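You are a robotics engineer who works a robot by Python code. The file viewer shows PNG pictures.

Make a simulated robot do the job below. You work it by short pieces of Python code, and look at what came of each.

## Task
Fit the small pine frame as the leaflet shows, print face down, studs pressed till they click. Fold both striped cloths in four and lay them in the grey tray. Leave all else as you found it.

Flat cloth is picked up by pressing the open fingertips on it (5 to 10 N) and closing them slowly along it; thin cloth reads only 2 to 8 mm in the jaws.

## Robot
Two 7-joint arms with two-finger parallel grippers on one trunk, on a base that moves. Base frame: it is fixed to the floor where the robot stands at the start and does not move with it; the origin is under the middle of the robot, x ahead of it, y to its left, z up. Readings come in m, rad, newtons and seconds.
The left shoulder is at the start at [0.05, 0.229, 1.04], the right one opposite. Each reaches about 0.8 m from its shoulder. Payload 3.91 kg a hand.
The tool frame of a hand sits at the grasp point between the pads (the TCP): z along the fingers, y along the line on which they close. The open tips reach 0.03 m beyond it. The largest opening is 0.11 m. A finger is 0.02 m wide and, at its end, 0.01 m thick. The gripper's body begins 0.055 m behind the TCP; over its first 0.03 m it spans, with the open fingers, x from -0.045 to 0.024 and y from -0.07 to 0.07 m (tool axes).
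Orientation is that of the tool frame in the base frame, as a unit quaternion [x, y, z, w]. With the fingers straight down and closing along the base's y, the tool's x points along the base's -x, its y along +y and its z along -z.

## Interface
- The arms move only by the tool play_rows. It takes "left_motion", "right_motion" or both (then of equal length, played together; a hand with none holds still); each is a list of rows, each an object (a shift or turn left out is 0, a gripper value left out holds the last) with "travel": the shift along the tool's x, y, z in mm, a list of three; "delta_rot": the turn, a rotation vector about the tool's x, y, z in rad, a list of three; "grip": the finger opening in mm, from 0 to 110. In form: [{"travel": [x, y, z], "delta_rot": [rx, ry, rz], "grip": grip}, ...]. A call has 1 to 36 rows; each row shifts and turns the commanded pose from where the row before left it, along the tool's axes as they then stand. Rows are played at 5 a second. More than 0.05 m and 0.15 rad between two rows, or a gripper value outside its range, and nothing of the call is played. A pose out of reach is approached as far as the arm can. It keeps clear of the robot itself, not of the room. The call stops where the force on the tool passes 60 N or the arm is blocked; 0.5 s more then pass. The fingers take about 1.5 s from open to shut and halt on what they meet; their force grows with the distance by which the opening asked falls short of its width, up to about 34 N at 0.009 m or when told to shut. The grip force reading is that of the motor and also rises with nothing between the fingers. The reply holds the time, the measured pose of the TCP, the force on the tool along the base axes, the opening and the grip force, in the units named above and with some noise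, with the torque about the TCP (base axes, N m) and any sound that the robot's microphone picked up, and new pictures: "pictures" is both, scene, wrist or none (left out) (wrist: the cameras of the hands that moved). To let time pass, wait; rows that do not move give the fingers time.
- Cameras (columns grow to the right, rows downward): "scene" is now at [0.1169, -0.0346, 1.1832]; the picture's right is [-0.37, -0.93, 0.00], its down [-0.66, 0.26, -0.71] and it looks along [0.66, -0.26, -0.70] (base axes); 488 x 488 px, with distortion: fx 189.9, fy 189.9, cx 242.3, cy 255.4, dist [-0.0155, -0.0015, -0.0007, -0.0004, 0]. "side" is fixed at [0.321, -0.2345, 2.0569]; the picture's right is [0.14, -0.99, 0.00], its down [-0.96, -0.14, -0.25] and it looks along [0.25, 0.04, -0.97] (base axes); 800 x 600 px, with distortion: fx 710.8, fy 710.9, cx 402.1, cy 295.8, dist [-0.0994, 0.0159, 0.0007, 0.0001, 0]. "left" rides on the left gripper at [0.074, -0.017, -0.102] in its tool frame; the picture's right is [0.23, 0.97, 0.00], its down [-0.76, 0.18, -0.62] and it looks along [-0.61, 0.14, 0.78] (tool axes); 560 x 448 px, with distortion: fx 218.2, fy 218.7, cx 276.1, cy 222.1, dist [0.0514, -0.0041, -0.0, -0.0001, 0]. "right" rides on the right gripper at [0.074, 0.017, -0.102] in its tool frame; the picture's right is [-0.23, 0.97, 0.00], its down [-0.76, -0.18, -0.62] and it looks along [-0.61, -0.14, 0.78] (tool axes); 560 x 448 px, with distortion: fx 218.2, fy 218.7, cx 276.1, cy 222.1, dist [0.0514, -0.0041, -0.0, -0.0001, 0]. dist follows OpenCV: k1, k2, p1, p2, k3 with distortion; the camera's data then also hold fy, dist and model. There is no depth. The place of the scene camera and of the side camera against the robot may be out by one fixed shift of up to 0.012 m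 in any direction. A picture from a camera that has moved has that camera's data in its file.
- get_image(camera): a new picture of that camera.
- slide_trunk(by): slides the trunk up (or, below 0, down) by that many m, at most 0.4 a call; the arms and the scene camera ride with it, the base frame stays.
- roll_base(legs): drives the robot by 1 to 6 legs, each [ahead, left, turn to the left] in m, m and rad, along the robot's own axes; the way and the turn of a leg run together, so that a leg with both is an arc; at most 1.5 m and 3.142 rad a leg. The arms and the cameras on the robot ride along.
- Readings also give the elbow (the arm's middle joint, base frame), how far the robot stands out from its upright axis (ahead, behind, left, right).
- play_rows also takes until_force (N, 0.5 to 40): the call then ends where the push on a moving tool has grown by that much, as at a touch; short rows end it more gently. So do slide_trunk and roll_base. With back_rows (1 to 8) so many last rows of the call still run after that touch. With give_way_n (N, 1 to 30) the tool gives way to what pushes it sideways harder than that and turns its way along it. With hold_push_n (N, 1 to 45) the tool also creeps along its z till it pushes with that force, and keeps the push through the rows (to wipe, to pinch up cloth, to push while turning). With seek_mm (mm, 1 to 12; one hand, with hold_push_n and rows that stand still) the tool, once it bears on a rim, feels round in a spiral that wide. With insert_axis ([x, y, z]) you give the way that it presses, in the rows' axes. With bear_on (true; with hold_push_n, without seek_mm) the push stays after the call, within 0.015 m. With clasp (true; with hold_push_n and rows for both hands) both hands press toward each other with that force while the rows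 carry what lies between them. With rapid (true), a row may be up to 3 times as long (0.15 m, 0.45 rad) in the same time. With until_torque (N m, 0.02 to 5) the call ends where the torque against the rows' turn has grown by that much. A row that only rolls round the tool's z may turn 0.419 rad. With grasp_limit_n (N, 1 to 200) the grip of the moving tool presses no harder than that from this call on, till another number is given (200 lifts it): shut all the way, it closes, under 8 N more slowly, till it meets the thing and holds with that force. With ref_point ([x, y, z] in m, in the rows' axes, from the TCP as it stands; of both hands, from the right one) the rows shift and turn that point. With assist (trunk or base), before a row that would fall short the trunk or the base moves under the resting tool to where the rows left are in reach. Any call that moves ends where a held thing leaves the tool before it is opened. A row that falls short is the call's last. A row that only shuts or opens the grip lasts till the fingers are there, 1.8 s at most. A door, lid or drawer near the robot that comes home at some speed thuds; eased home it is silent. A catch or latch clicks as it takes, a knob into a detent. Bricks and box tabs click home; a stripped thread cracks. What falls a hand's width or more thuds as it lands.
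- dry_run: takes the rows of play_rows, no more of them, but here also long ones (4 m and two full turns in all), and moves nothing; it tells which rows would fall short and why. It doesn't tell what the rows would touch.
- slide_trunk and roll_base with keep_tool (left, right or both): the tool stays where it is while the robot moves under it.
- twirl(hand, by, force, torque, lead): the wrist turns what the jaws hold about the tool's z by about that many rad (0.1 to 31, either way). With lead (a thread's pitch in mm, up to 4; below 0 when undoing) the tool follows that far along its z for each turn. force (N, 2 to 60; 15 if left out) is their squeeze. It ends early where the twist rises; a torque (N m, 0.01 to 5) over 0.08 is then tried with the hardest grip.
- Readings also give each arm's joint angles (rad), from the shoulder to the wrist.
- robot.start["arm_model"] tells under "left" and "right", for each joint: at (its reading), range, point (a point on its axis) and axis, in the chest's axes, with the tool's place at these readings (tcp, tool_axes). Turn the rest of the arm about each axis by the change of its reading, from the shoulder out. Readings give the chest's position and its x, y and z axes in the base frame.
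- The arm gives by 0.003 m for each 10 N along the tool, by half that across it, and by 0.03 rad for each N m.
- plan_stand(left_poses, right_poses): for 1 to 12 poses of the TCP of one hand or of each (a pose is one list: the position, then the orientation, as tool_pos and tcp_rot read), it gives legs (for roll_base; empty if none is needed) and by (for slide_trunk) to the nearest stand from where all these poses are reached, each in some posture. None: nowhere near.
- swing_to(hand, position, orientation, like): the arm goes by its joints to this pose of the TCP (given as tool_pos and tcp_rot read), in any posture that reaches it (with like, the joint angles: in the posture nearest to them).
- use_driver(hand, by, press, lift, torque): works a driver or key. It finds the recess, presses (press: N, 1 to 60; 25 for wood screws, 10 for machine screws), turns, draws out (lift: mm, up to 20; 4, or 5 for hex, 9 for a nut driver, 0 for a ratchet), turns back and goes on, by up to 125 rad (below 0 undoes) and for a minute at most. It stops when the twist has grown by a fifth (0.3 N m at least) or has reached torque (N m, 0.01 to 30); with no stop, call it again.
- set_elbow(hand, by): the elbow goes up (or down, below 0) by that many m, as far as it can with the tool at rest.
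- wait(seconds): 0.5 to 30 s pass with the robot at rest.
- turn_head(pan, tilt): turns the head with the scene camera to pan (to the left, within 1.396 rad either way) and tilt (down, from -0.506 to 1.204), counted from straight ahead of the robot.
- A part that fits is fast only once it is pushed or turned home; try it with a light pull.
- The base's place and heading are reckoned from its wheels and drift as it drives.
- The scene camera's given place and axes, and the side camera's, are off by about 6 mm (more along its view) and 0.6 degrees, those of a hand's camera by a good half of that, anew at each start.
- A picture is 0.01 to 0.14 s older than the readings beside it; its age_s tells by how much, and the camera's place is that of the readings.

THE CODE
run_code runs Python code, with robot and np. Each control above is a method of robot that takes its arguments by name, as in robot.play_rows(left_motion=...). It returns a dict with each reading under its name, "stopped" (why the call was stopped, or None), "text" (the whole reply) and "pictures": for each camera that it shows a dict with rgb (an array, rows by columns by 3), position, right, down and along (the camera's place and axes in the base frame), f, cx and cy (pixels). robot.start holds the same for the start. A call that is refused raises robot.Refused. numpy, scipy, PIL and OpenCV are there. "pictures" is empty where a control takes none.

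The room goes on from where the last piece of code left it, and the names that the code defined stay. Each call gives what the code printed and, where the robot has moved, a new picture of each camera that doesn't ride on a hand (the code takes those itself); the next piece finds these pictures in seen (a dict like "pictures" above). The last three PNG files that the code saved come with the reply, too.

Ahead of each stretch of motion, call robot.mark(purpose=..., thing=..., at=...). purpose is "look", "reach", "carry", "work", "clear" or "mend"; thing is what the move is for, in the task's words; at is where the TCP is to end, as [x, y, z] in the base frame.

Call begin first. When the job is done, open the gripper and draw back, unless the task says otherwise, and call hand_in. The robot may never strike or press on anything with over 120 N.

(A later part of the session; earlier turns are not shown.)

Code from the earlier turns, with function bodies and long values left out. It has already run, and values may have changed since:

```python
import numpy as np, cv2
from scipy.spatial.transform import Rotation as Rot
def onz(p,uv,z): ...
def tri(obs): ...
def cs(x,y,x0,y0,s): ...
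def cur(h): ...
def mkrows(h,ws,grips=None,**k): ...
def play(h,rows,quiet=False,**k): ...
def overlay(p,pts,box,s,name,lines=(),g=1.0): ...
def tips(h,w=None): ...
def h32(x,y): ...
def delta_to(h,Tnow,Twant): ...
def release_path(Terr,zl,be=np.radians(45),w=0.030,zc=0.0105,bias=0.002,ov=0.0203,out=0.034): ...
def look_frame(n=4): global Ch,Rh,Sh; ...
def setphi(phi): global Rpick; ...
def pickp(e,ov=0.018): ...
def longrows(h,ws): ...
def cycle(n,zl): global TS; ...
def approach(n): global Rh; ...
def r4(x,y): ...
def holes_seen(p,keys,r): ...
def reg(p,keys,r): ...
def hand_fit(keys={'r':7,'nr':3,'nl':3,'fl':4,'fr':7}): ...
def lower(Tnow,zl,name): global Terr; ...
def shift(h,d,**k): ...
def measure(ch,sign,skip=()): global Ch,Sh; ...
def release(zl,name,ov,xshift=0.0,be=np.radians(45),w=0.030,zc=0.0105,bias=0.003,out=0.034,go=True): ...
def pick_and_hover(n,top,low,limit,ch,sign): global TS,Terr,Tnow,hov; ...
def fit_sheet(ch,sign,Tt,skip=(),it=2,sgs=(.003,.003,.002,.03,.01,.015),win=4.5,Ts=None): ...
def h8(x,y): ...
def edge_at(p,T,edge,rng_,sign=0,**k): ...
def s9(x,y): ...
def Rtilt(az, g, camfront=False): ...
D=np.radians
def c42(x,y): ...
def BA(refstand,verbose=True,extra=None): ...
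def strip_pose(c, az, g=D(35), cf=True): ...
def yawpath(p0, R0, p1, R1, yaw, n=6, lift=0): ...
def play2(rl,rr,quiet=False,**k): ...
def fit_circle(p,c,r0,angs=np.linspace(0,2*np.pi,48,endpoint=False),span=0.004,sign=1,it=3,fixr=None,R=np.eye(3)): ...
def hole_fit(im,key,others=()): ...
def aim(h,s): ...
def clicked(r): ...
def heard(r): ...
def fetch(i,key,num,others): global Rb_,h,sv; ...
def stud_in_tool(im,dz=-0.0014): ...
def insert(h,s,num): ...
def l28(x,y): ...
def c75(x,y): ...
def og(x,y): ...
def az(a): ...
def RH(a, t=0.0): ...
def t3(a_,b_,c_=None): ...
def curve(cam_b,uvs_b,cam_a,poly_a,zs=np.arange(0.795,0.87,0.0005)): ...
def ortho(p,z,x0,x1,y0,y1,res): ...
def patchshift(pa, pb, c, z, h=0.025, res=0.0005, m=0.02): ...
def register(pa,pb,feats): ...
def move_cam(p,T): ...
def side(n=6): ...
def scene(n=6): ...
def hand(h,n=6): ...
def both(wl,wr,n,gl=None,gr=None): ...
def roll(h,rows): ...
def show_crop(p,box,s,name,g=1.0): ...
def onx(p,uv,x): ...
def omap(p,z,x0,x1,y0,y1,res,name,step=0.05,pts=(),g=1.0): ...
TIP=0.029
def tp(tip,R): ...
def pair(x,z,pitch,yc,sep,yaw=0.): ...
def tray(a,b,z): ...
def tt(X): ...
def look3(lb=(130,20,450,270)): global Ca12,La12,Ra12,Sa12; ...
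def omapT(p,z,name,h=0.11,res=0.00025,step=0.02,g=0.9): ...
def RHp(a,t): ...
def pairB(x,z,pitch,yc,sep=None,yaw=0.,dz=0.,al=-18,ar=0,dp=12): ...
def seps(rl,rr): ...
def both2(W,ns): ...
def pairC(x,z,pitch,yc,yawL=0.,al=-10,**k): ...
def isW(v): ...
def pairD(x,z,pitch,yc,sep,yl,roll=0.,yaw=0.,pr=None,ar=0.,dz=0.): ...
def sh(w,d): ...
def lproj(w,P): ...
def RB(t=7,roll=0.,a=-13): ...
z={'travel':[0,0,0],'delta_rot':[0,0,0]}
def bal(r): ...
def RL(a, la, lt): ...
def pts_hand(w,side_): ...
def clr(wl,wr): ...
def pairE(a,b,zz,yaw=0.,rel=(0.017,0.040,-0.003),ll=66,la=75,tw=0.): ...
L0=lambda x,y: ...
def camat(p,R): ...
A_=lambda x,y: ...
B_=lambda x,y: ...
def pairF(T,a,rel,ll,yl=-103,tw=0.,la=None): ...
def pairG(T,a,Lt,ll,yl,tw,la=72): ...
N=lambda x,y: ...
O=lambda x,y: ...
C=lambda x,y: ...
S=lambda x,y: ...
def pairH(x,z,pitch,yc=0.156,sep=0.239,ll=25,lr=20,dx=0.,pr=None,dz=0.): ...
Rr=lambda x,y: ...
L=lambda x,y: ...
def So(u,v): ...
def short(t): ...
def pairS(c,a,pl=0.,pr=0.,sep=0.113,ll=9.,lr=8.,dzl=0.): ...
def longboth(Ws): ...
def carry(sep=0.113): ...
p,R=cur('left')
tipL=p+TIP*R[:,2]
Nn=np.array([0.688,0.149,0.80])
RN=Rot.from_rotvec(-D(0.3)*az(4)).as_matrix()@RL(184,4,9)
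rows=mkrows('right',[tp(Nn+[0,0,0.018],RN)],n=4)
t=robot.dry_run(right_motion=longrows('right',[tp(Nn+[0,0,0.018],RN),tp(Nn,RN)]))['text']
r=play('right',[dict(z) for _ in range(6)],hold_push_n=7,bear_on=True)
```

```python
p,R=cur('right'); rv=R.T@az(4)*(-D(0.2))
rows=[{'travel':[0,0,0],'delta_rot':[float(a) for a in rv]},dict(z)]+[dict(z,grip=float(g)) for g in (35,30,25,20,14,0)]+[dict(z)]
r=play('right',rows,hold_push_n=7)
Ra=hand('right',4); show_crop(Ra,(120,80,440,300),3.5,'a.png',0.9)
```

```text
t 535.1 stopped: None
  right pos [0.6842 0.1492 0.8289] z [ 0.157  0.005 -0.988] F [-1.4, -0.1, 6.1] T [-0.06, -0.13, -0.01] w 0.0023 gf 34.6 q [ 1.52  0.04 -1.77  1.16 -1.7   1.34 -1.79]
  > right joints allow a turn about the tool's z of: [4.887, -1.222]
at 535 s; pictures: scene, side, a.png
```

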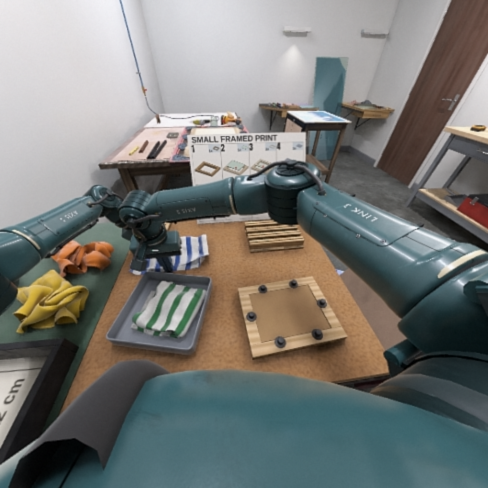

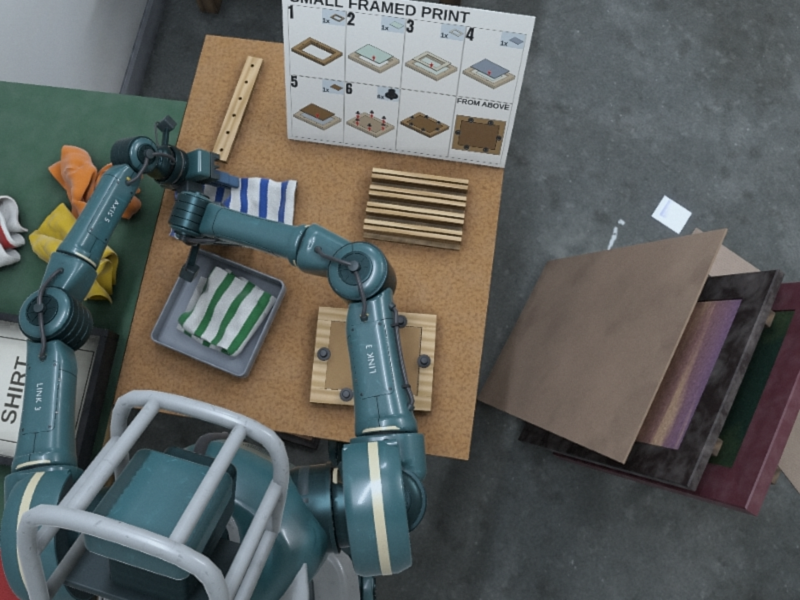

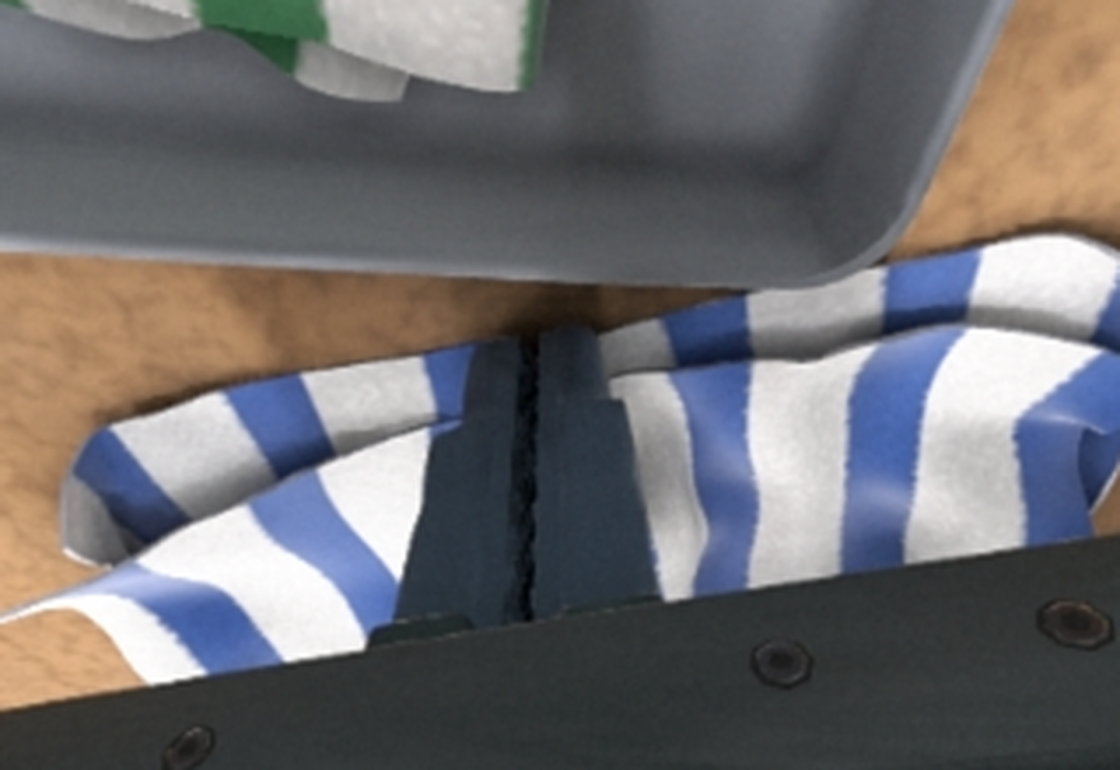

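```python
SEP=0.110
W=[pairS((0.742,0.156,0.82),7,35,0,SEP,8,10,dzl=0.006),pairS((0.738,0.154,0.868),7,35,0,SEP,7,14)]
rl,rr=both2(W,[4,4])
t=robot.dry_run(left_motion=rl,right_motion=rr)['text']; print(t,[clr(*w)[0] for w in W])
if 'every row' in t:
    robot.mark(purpose='carry',thing='blue striped cloth',at=[float(v) for v in carry(SEP)[-1][1][0]])
    r=play2(rl,rr)
    Ra=hand('right',4); La=hand('left',4); Ca=scene()
    show_crop(Ra,(120,40,440,300),3.3,'a.png',0.9); show_crop(La,(120,40,440,300),3.3,'b.png',0.9)
    show_crop(Ca,(110,205,230,290),9,'c.png',0.7)
```

```text
every row is in reach [np.float64(0.021), np.float64(0.029)]
t 537.2 stopped: None
  left pos [0.7875 0.1763 0.8912] z [ 0.187 -0.553 -0.812] F [1.2, 0.1, 1.0] T [0.08, 0.16, -0.11] w 0.002 gf 33.8 q [ 1.47  0.15 -1.53  0.63 -1.09  1.21  0.26]
  right pos [0.6762 0.1462 0.8929] z [ 0.237  0.02  -0.971] F [-0.6, 0.6, 0.1] T [-0.06, -0.09, -0.02] w 0.0023 gf 34.1 q [ 1.64  0.09 -1.73  1.33 -1.7   1.4  -1.74]
  > left joints allow a turn about the tool's z of: [3.142, -2.793]
  > right joints allow a turn about the tool's z of: [5.236, -1.222]
  elbows [0.4551, 0.325, 1.066] [0.5848, -0.1522, 1.115] chest z 1.0954
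at 537 s; pictures: scene, side, a.png, b.png, c.png
```

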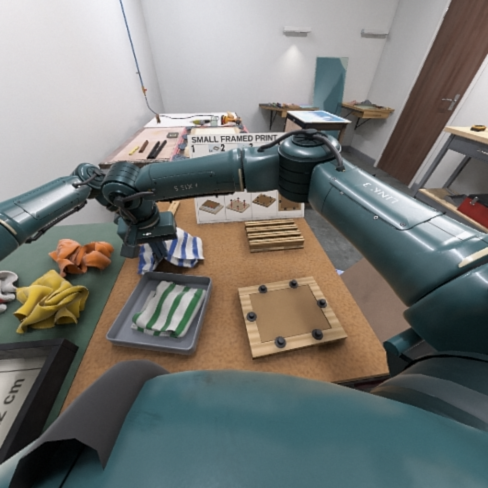

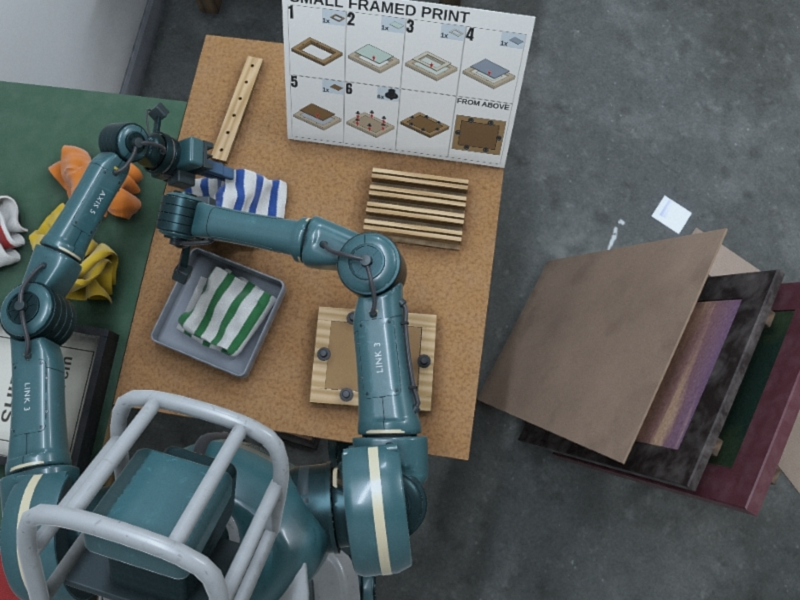

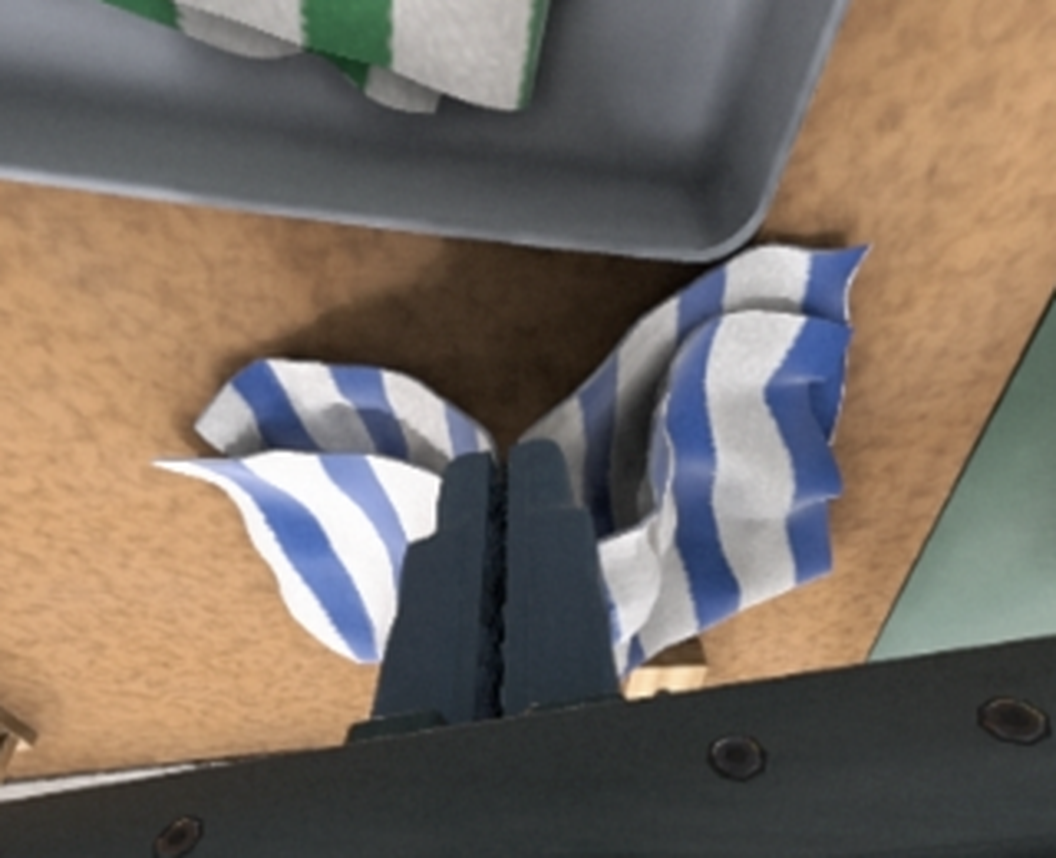

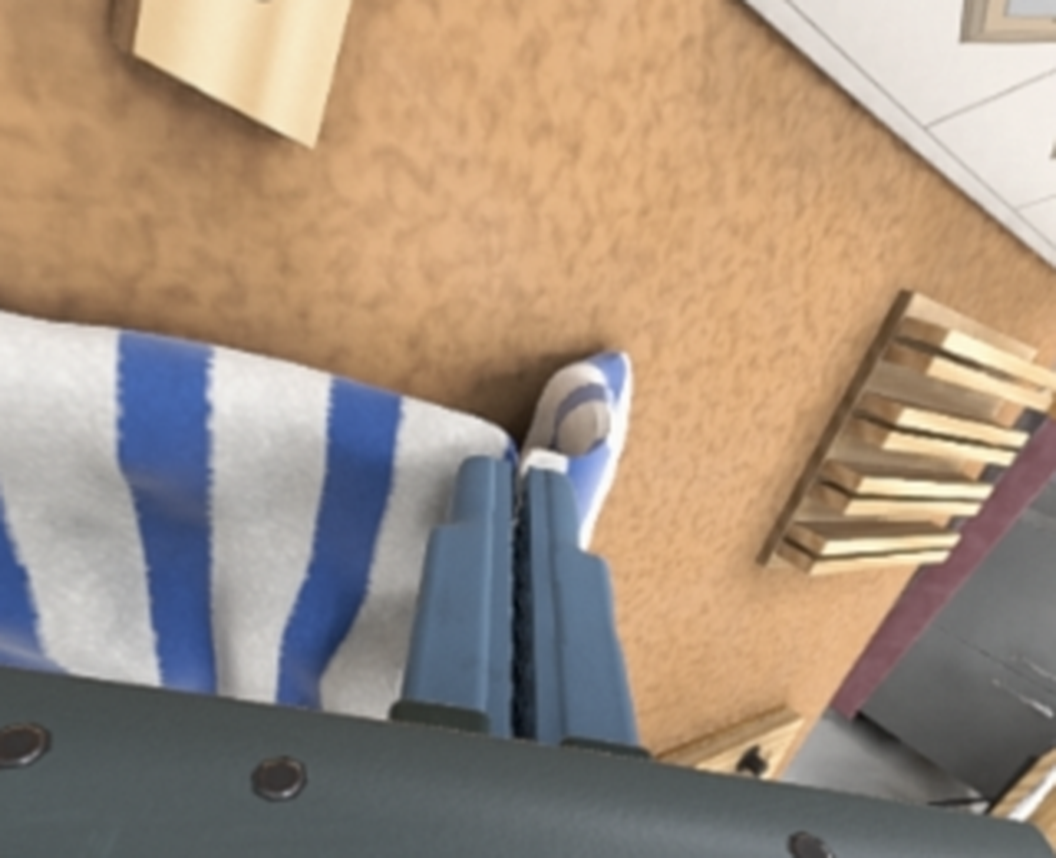

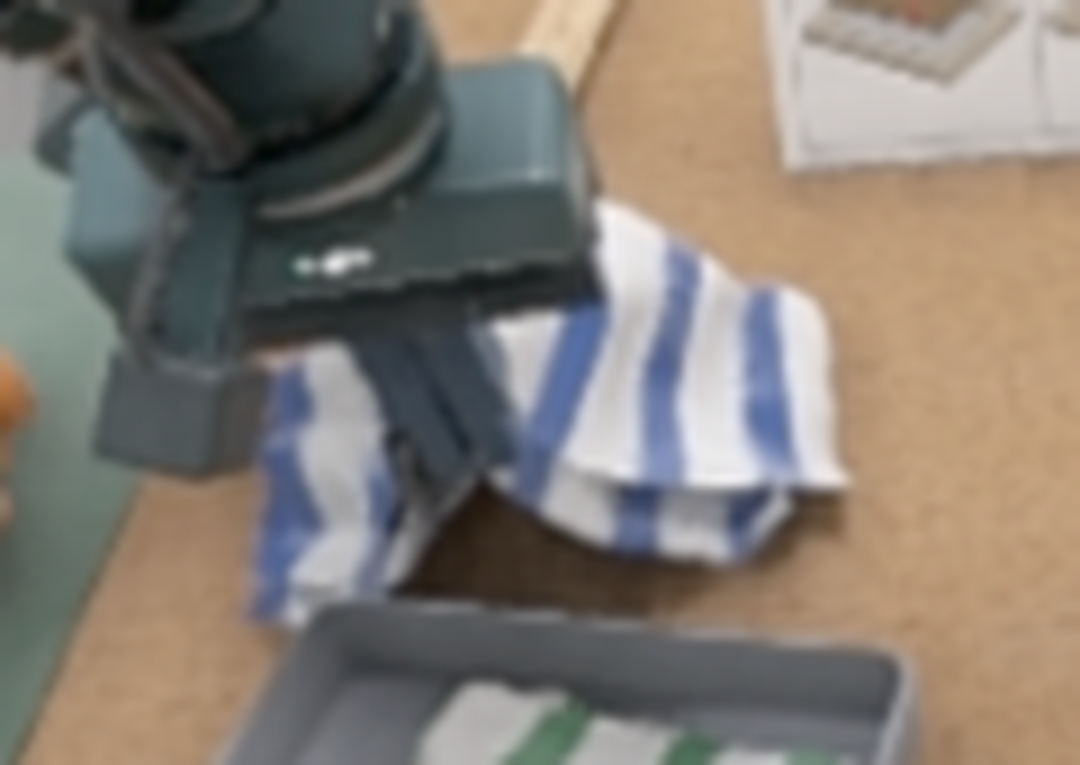

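```python
W=[pairS((0.732,0.148,0.94),12,32,0,SEP,7,20),
   pairS((0.722,0.125,0.955),35,22,0,SEP,2,18),
   pairS(tray(0.165,0,0.955),58,12,2,SEP,-6,16),
   pairS(tray(0.15,0,0.95),77,6,6,SEP,-11,14)]
rl,rr=both2(W,[4,5,5,5])
t=robot.dry_run(left_motion=rl,right_motion=rr)['text']; print(short(t),[clr(*w)[0] for w in W])
if 'every row' in t:
    r=play2(rl,rr)
    Ra=hand('right',4); La=hand('left',4); Ca=scene()
    show_crop(Ra,(120,40,440,300),3.3,'a.png',0.9); show_crop(La,(120,40,440,300),3.3,'b.png',0.9)
    show_crop(Ca,(100,180,230,310),8,'c.png',0.7)
```

```text
right hand would fall short: row 19 (row 19: joint 7 at its end (1 is at the shoulder); short by 0.001 m and 0.07 rad; another posture of the arm reaches the last pose [np.float64(0.038), np.float64(0.044), np.float64(0.054), np.float64(0.059)]
at 537 s; pictures: scene, side
```

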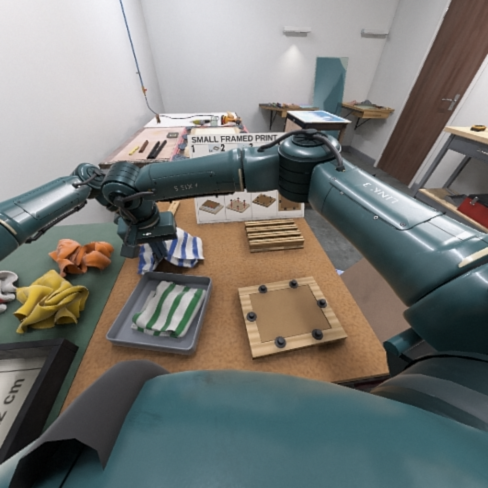

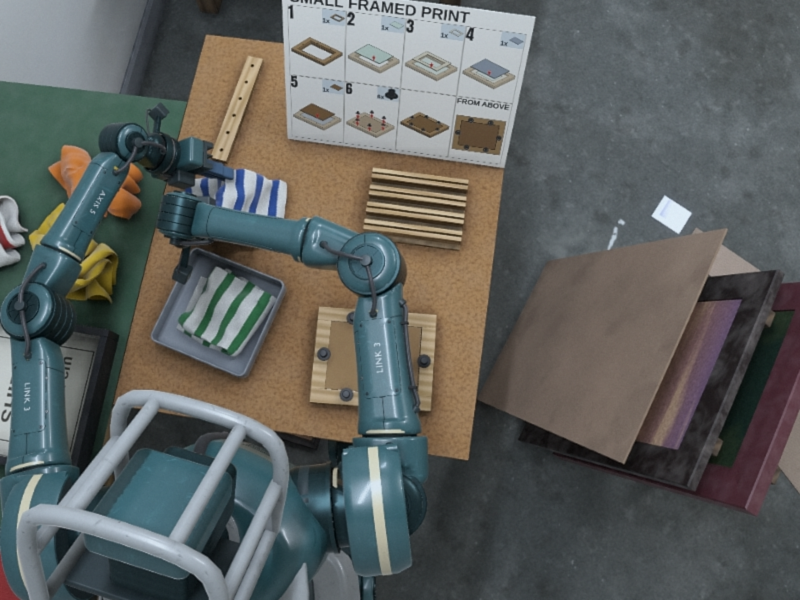

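```python
def pairS(c,a,pl=0.,pr=0.,sep=0.11,ll=9.,lr=8.,dzl=0.,ry=0.):
    u=az(a); c=np.array(c,float); Q=lambda p:Rot.from_rotvec(-D(p)*u).as_matrix()
    return tp(c+u*sep/2+[0,0,dzl],Q(pl)@RL(a,a,ll)),tp(c-u*sep/2,Q(pr)@RL(a+180+ry,a,lr))
W=[pairS((0.732,0.148,0.94),12,32,0,SEP,7,20),
   pairS((0.722,0.125,0.955),35,22,0,SEP,2,18,ry=-3),
   pairS(tray(0.165,0,0.955),58,12,2,SEP,-6,16,ry=-7),
   pairS(tray(0.15,0,0.95),75,6,6,SEP,-11,14,ry=-9)]
rl,rr=both2(W,[4,5,5,5])
t=robot.dry_run(left_motion=rl,right_motion=rr)['text']; print(short(t),[clr(*w)[0] for w in W])
if 'every row' in t:
    r=play2(rl,rr)
    Ra=hand('right',4); La=hand('left',4); Ca=scene()
    show_crop(Ra,(120,40,440,300),3.3,'a.png',0.9); show_crop(La,(120,40,440,300),3.3,'b.png',0.9)
    show_crop(Ca,(100,180,230,310),8,'c.png',0.7)
```

```text
every row is in reach [np.float64(0.038), np.float64(0.041), np.float64(0.049), np.float64(0.049)]
t 541.4 stopped: None
  left pos [0.7121 0.1621 0.9777] z [ 0.052 -0.207 -0.977] F [0.6, 0.0, 0.5] T [-0.01, 0.06, -0.04] w 0.002 gf 33.6 q [ 1.81  0.23 -1.78  1.09 -1.14  1.39  1.84]
  right pos [0.681  0.0429 0.9772] z [ 0.165  0.211 -0.964] F [-0.8, 0.5, 0.6] T [-0.07, -0.06, -0.05] w 0.0023 gf 33.6 q [ 1.73  0.54 -1.58  1.69 -1.56  1.39 -2.89]
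  > left joints allow a turn about the tool's z of: [4.887, -1.222]
  > right joints allow a turn about the tool's z of: [5.934, 0.0]
  elbows [0.439, 0.3459, 1.1651] [0.584, -0.2899, 1.1399] chest z 1.0954
at 542 s; pictures: scene, side, a.png, b.png, c.png
```

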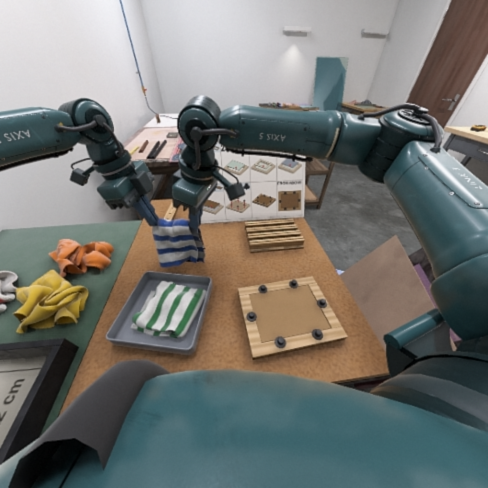

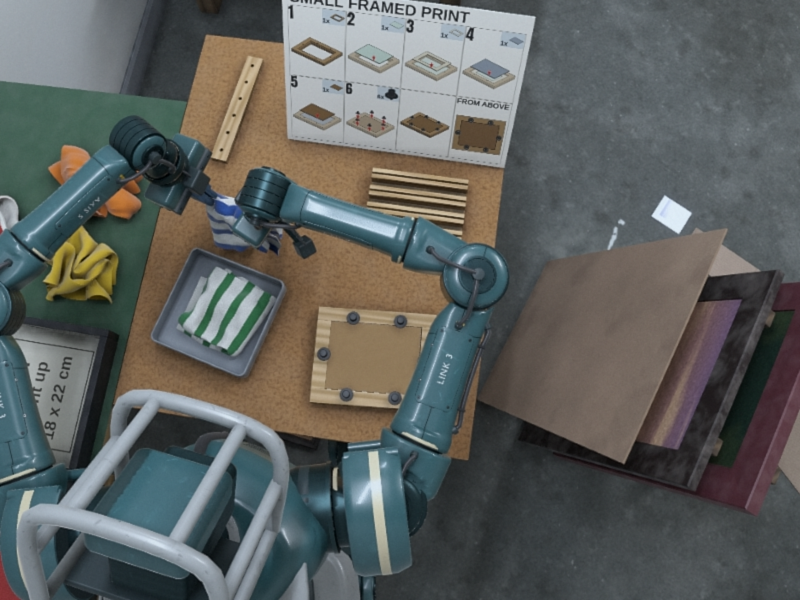

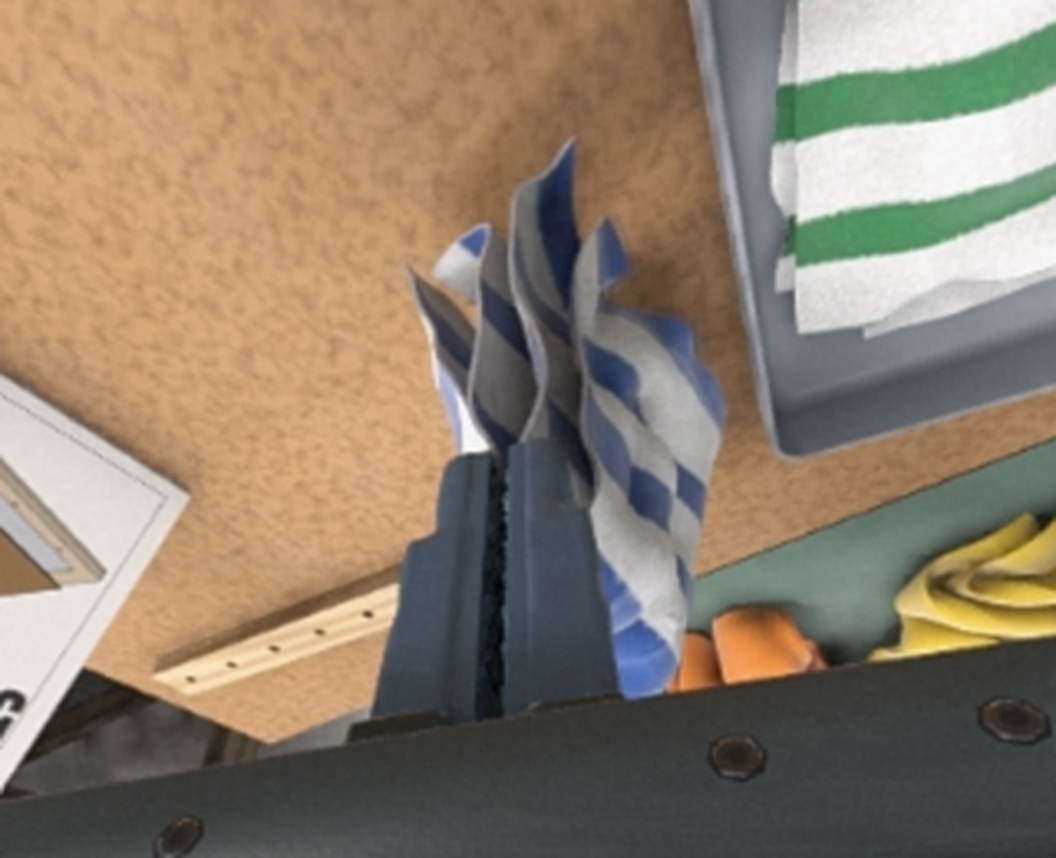

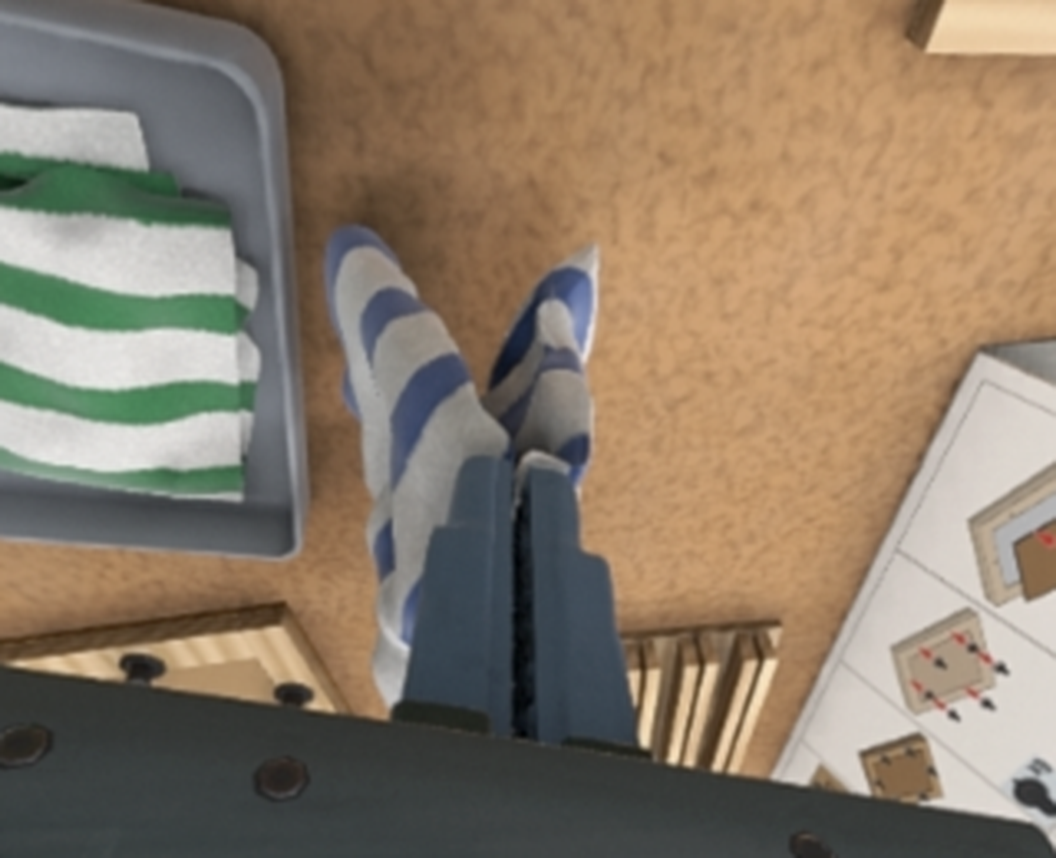

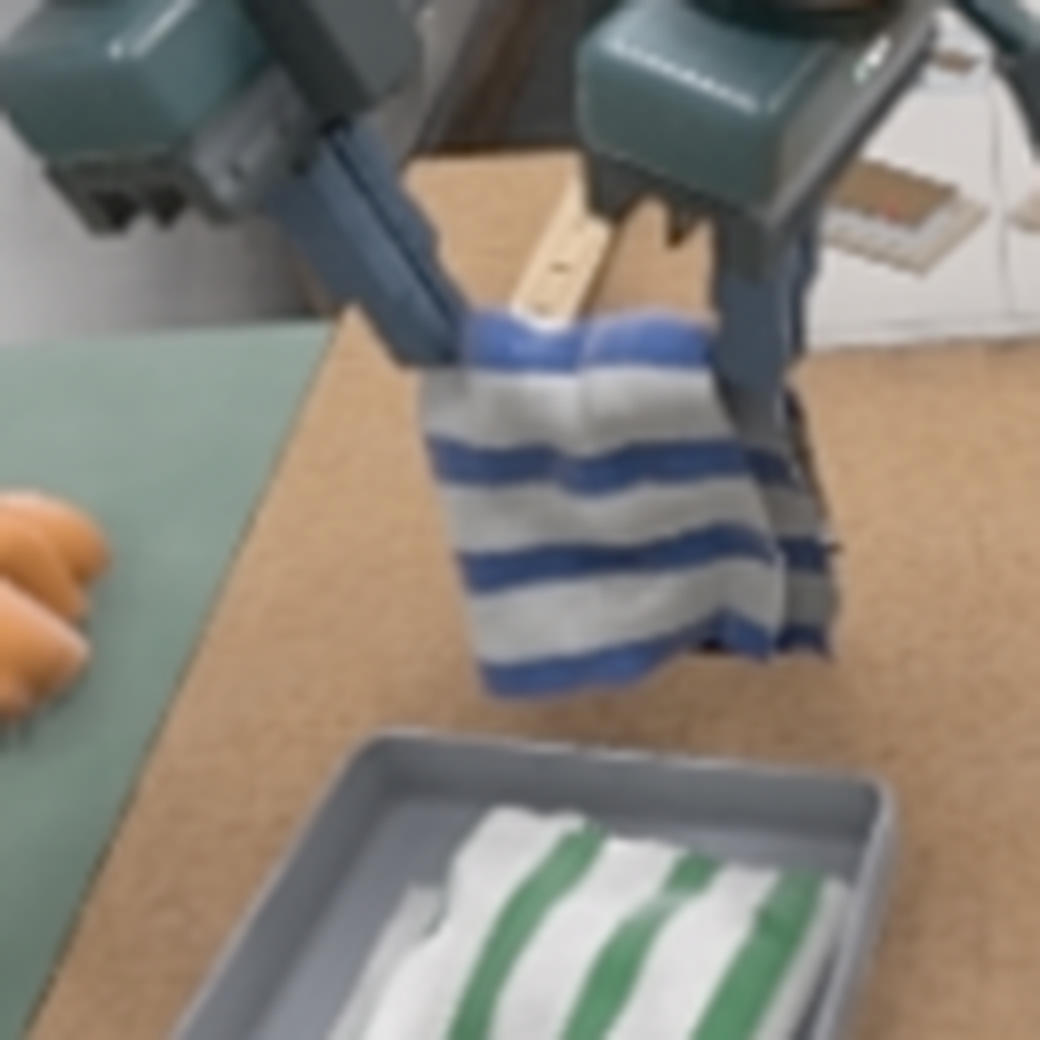

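```python
Rr=lambda x,y:(Ra,cs(x,y,120,40,3.3)); L=lambda x,y:(La,cs(x,y,120,40,3.3)); C=lambda x,y:(Ca,cs(x,y,100,180,8))
for n,o in (('B',[Rr(573,140),C(831,661)]),('D',[Rr(607,218),C(770,660)]),('E',[Rr(405,262),C(843,549)]),('M2',[L(345,232),C(490,697)]),('M2 r',[Rr(722,415),C(495,697)])):
    X,e=tri(o); print(n,tt(X),e)
print('M1',tt(onz(La,L(596,243)[1],0.835)), 'tips',[tt(cur(h)[0]+TIP*cur(h)[1][:,2]) for h in('left','right')])
Sa=side(); omapT(Sa,0.82,'a.png',h=0.13,res=0.0003)
def lay(b=-0.002,ry=(-9,-8,-6,-5,-4,-4)):
    P_=[(0.135,0.934,76,8),(0.10,0.927,77,12),(0.06,0.915,77,17),(0.02,0.895,77,22),(-0.02,0.87,77,27),(-0.05,0.848,77,30)]
    return [pairS(tray(a,b,zz),an,pp,pp,SEP,-11,14,ry=k) for (a,zz,an,pp),k in zip(P_,ry)]
W=lay(); rl,rr=both2(W,[2,2,2,2,3,3])
print(short(robot.dry_run(left_motion=rl,right_motion=rr)['text']))
for i,h in enumerate(('left','right')):
    A=pts_hand(W[-1][i],h); print(h,tt(A[:198][A[:198,2].argmin()]))
```

```text
B [ 0.1254 -0.0696  0.8456] [np.float64(1.8), np.float64(1.8)]
D [ 0.1228 -0.0483  0.8465] [np.float64(1.0), np.float64(1.0)]
E [ 0.1847 -0.0576  0.842 ] [np.float64(1.1), np.float64(1.1)]
M2 [0.1087 0.0518 0.8304] [np.float64(0.8), np.float64(0.8)]
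M2 r [0.1048 0.0454 0.8354] [np.float64(1.0), np.float64(1.0)]
M1 [0.1845 0.0624 0.835 ] tips [array([0.151 , 0.0555, 0.9494]), array([ 0.148 , -0.0551,  0.9493])]
every row is in reach
left [-0.1496  0.0926  0.8804]
right [-0.1504 -0.0958  0.8788]
at 542 s; pictures: scene, side, a.png
```

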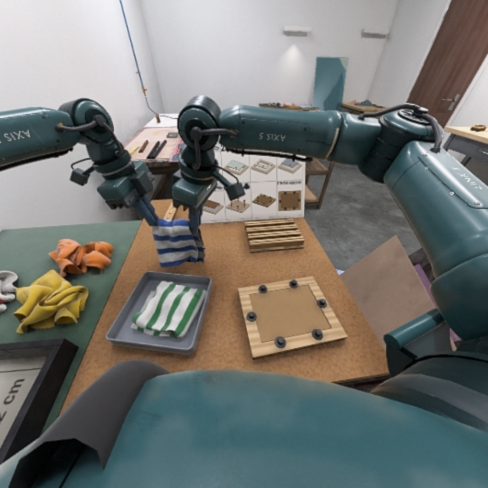

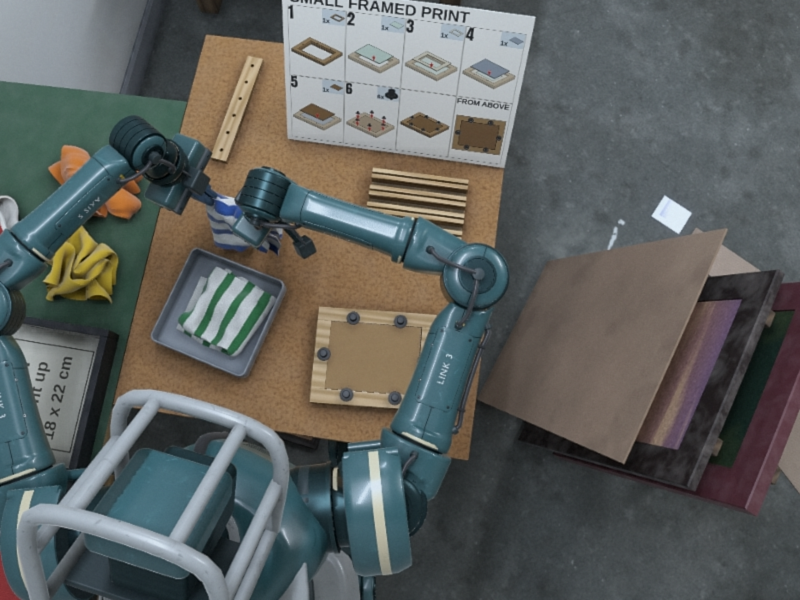

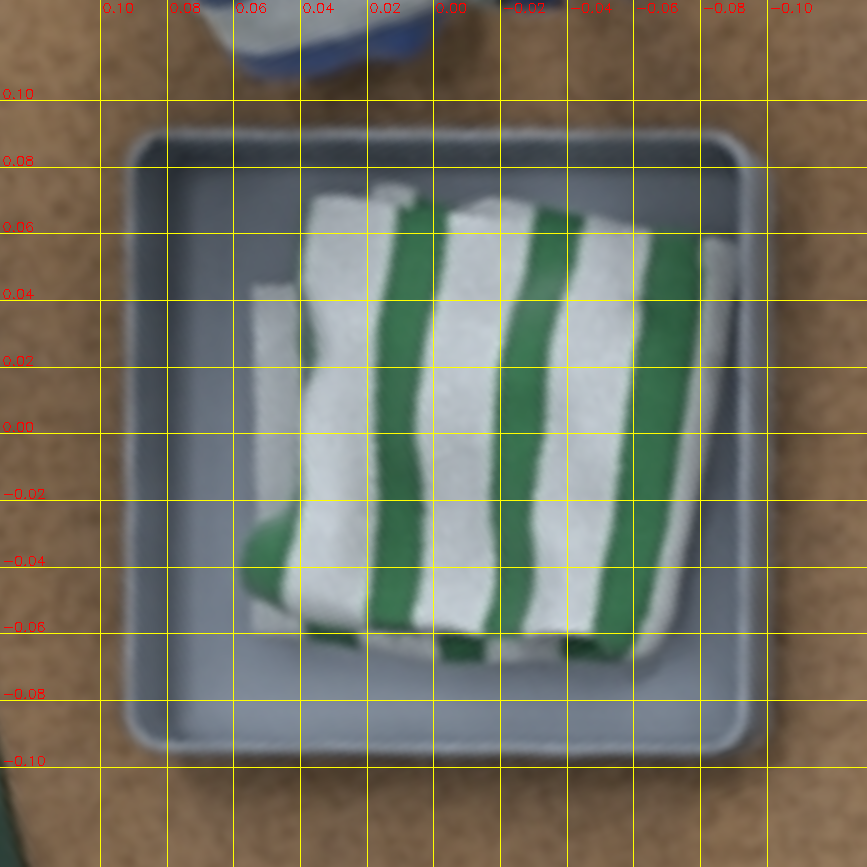

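```python
def lay(b=-0.003,ry=(-9,-8,-7,-6,-5,-4)):
    P_=[(0.143,0.926,76,8),(0.10,0.918,77,12),(0.06,0.908,77,17),(0.02,0.89,77,22),(-0.02,0.868,77,27),(-0.048,0.848,77,30)]
    return [pairS(tray(a,b,zz),an,pp,pp,SEP,-11,14,ry=k) for (a,zz,an,pp),k in zip(P_,ry)]
W=lay(); rl,rr=both2(W,[3,3,3,3,3,4])
t=robot.dry_run(left_motion=rl,right_motion=rr)['text']; print(short(t))
if 'every row' in t:
    r=play2(rl,rr)
    Ra=hand('right',4); La=hand('left',4); Ca=scene(); Sa=side()
    show_crop(Ra,(20,40,420,300),2.7,'a.png',0.9); show_crop(La,(140,40,540,300),2.7,'b.png',0.9)
    omapT(Sa,0.83,'c.png',h=0.13,res=0.0003)
```

```text
every row is in reach
t 546.3 stopped: None
  left pos [0.5063 0.2058 0.8728] z [ 0.438 -0.297 -0.849] F [1.1, -0.4, 1.7] T [0.11, 0.24, -0.03] w 0.002 gf 34.2 q [ 1.78  1.   -2.05  2.36 -2.07  0.81  2.57]
  right pos [0.4791 0.0872 0.8731] z [ 0.527  0.126 -0.841] F [-0.5, 0.2, 0.1] T [0.01, -0.01, -0.01] w 0.0023 gf 34.1 q [ 1.68  0.05 -1.88  2.21 -2.12  1.61 -2.  ]
  > left joints allow a turn about the tool's z of: [5.934, -0.524]
  > right joints allow a turn about the tool's z of: [5.236, -1.222]
  elbows [0.2741, 0.5069, 1.124] [0.581, -0.139, 1.1249] chest z 1.0958
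at 546 s; pictures: scene, side, a.png, b.png, c.png
```

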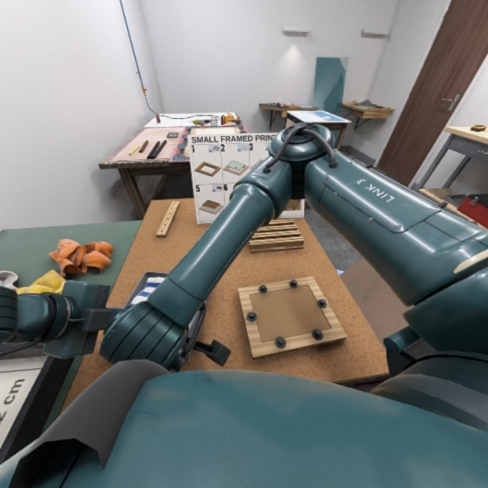

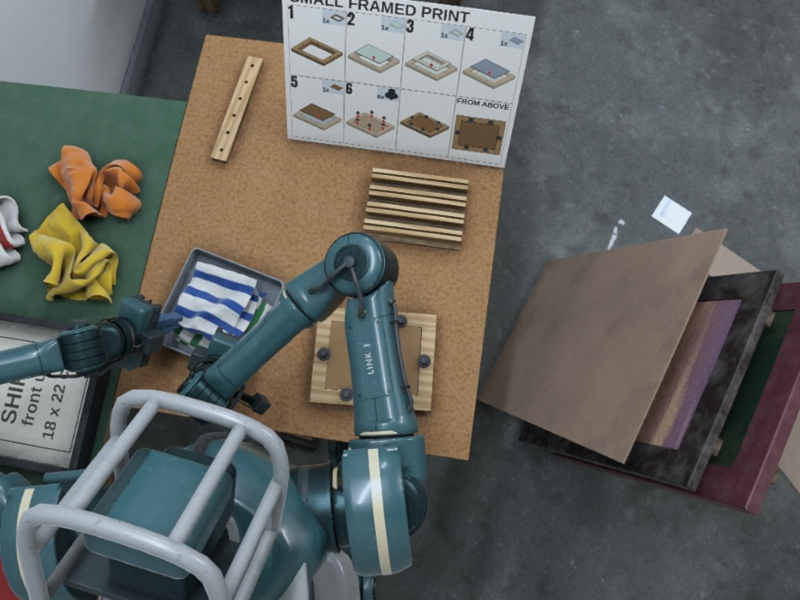

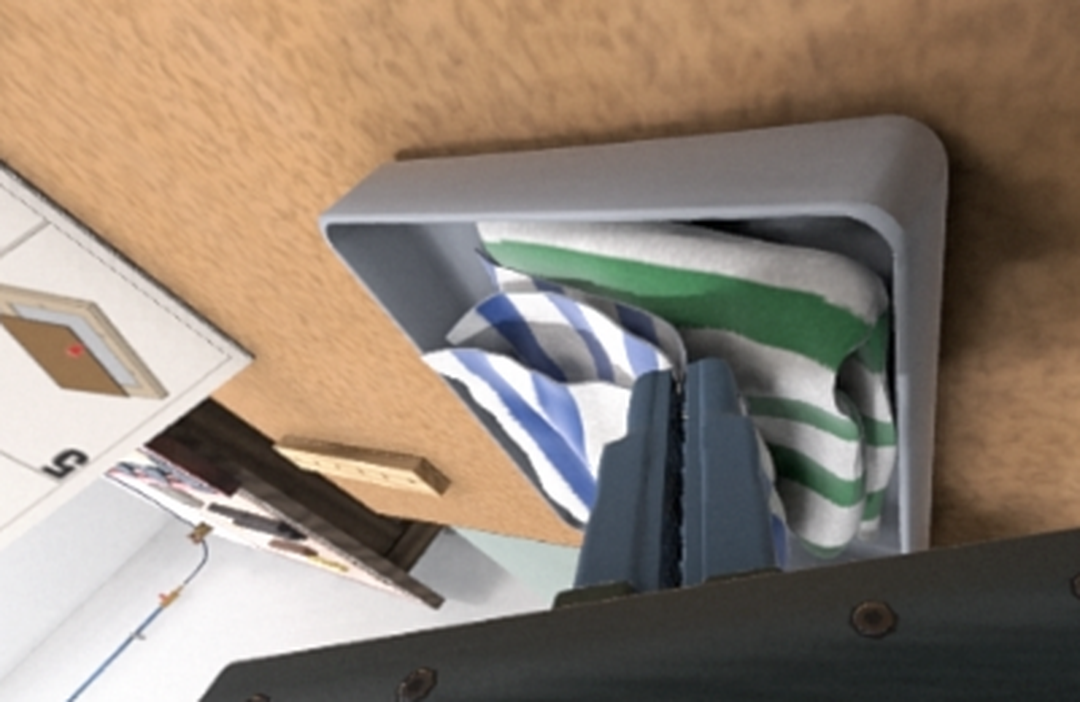

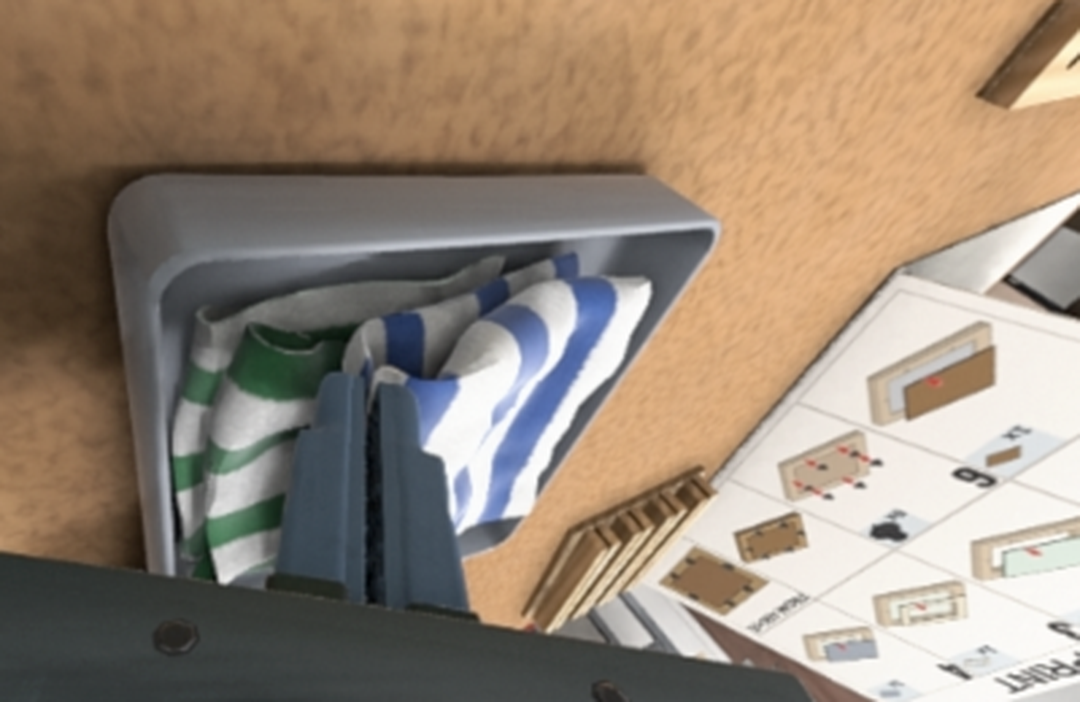

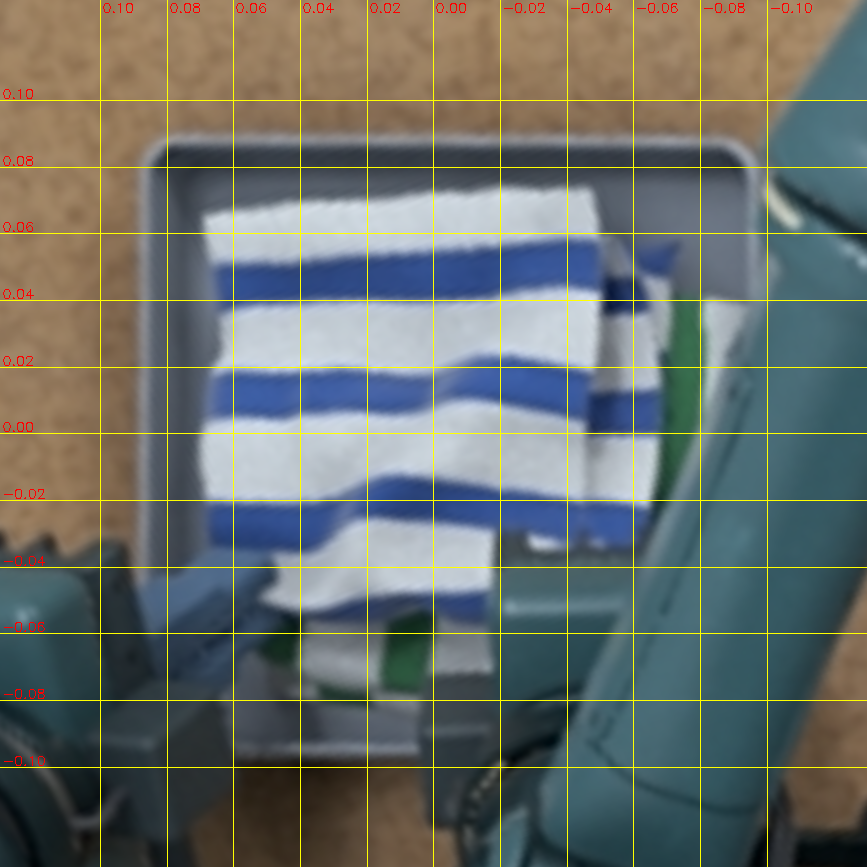

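```python
w=pairS(tray(-0.051,-0.004,0.840),77,32,32,SEP,-11,14,ry=-4)
rl,rr=both2([w],[3])
w1=pairS(tray(-0.055,-0.004,0.843),77,32,32,SEP+0.004,-11,14,ry=-4)
w2=pairS(tray(-0.068,-0.004,0.862),77,28,28,SEP+0.025,-11,14,ry=-4)
w3=pairS(tray(-0.062,-0.004,0.91),77,16,16,SEP+0.07,-13,16,ry=-10)
t=robot.dry_run(**longboth([w,w1,w2,w3]))['text']; print(short(t))
if 'every row' in t:
    r=play2(rl,rr,quiet=True); print(r['stopped'],r['left_force'],r['right_force'])
    if not r['stopped']:
        robot.mark(purpose='clear',thing='blue striped cloth',at=[float(v) for v in w3[0][0]])
        a,b=both2([w1,w2,w3],[2,4,4])
        a=[dict(z,grip=14.)]+a; b=[dict(z,grip=14.)]+b
        for rows in (a,b): rows[1]['grip']=19.; rows[2]['grip']=22.
        r=play2(a,b)
        Ra=hand('right',4); La=hand('left',4); Ca=scene(); Sa=side()
        show_crop(Ra,(60,60,420,320),3,'a.png',0.9); show_crop(La,(140,60,500,320),3,'b.png',0.9)
        omapT(Sa,0.83,'c.png',h=0.13,res=0.0003)
```

```text
every row is in reach
None [0.6, -0.5, 2.2] [-0.5, 0.7, 0.2]
t 550.2 stopped: None
  left pos [0.5069 0.2412 0.9375] z [ 0.212 -0.274 -0.938] F [0.9, -0.2, 0.8] T [0.05, 0.13, -0.03] w 0.022 gf 0.1 q [ 2.02  1.01 -2.01  2.2  -1.39  1.04  2.17]
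  right pos [0.4623 0.0534 0.937 ] z [ 0.322  0.21  -0.923] F [-0.8, 0.7, 0.6] T [-0.08, -0.06, -0.02] w 0.0224 gf 0.1 q [ 1.72  0.3  -1.61  2.37 -1.85  1.55 -2.  ]
  > left joints allow a turn about the tool's z of: [5.061, -0.873]
  > right joints allow a turn about the tool's z of: [5.061, -1.047]
  elbows [0.26, 0.5051, 1.1659] [0.591, -0.2178, 1.1389] chest z 1.0949
at 550 s; pictures: scene, side, a.png, b.png, c.png
```

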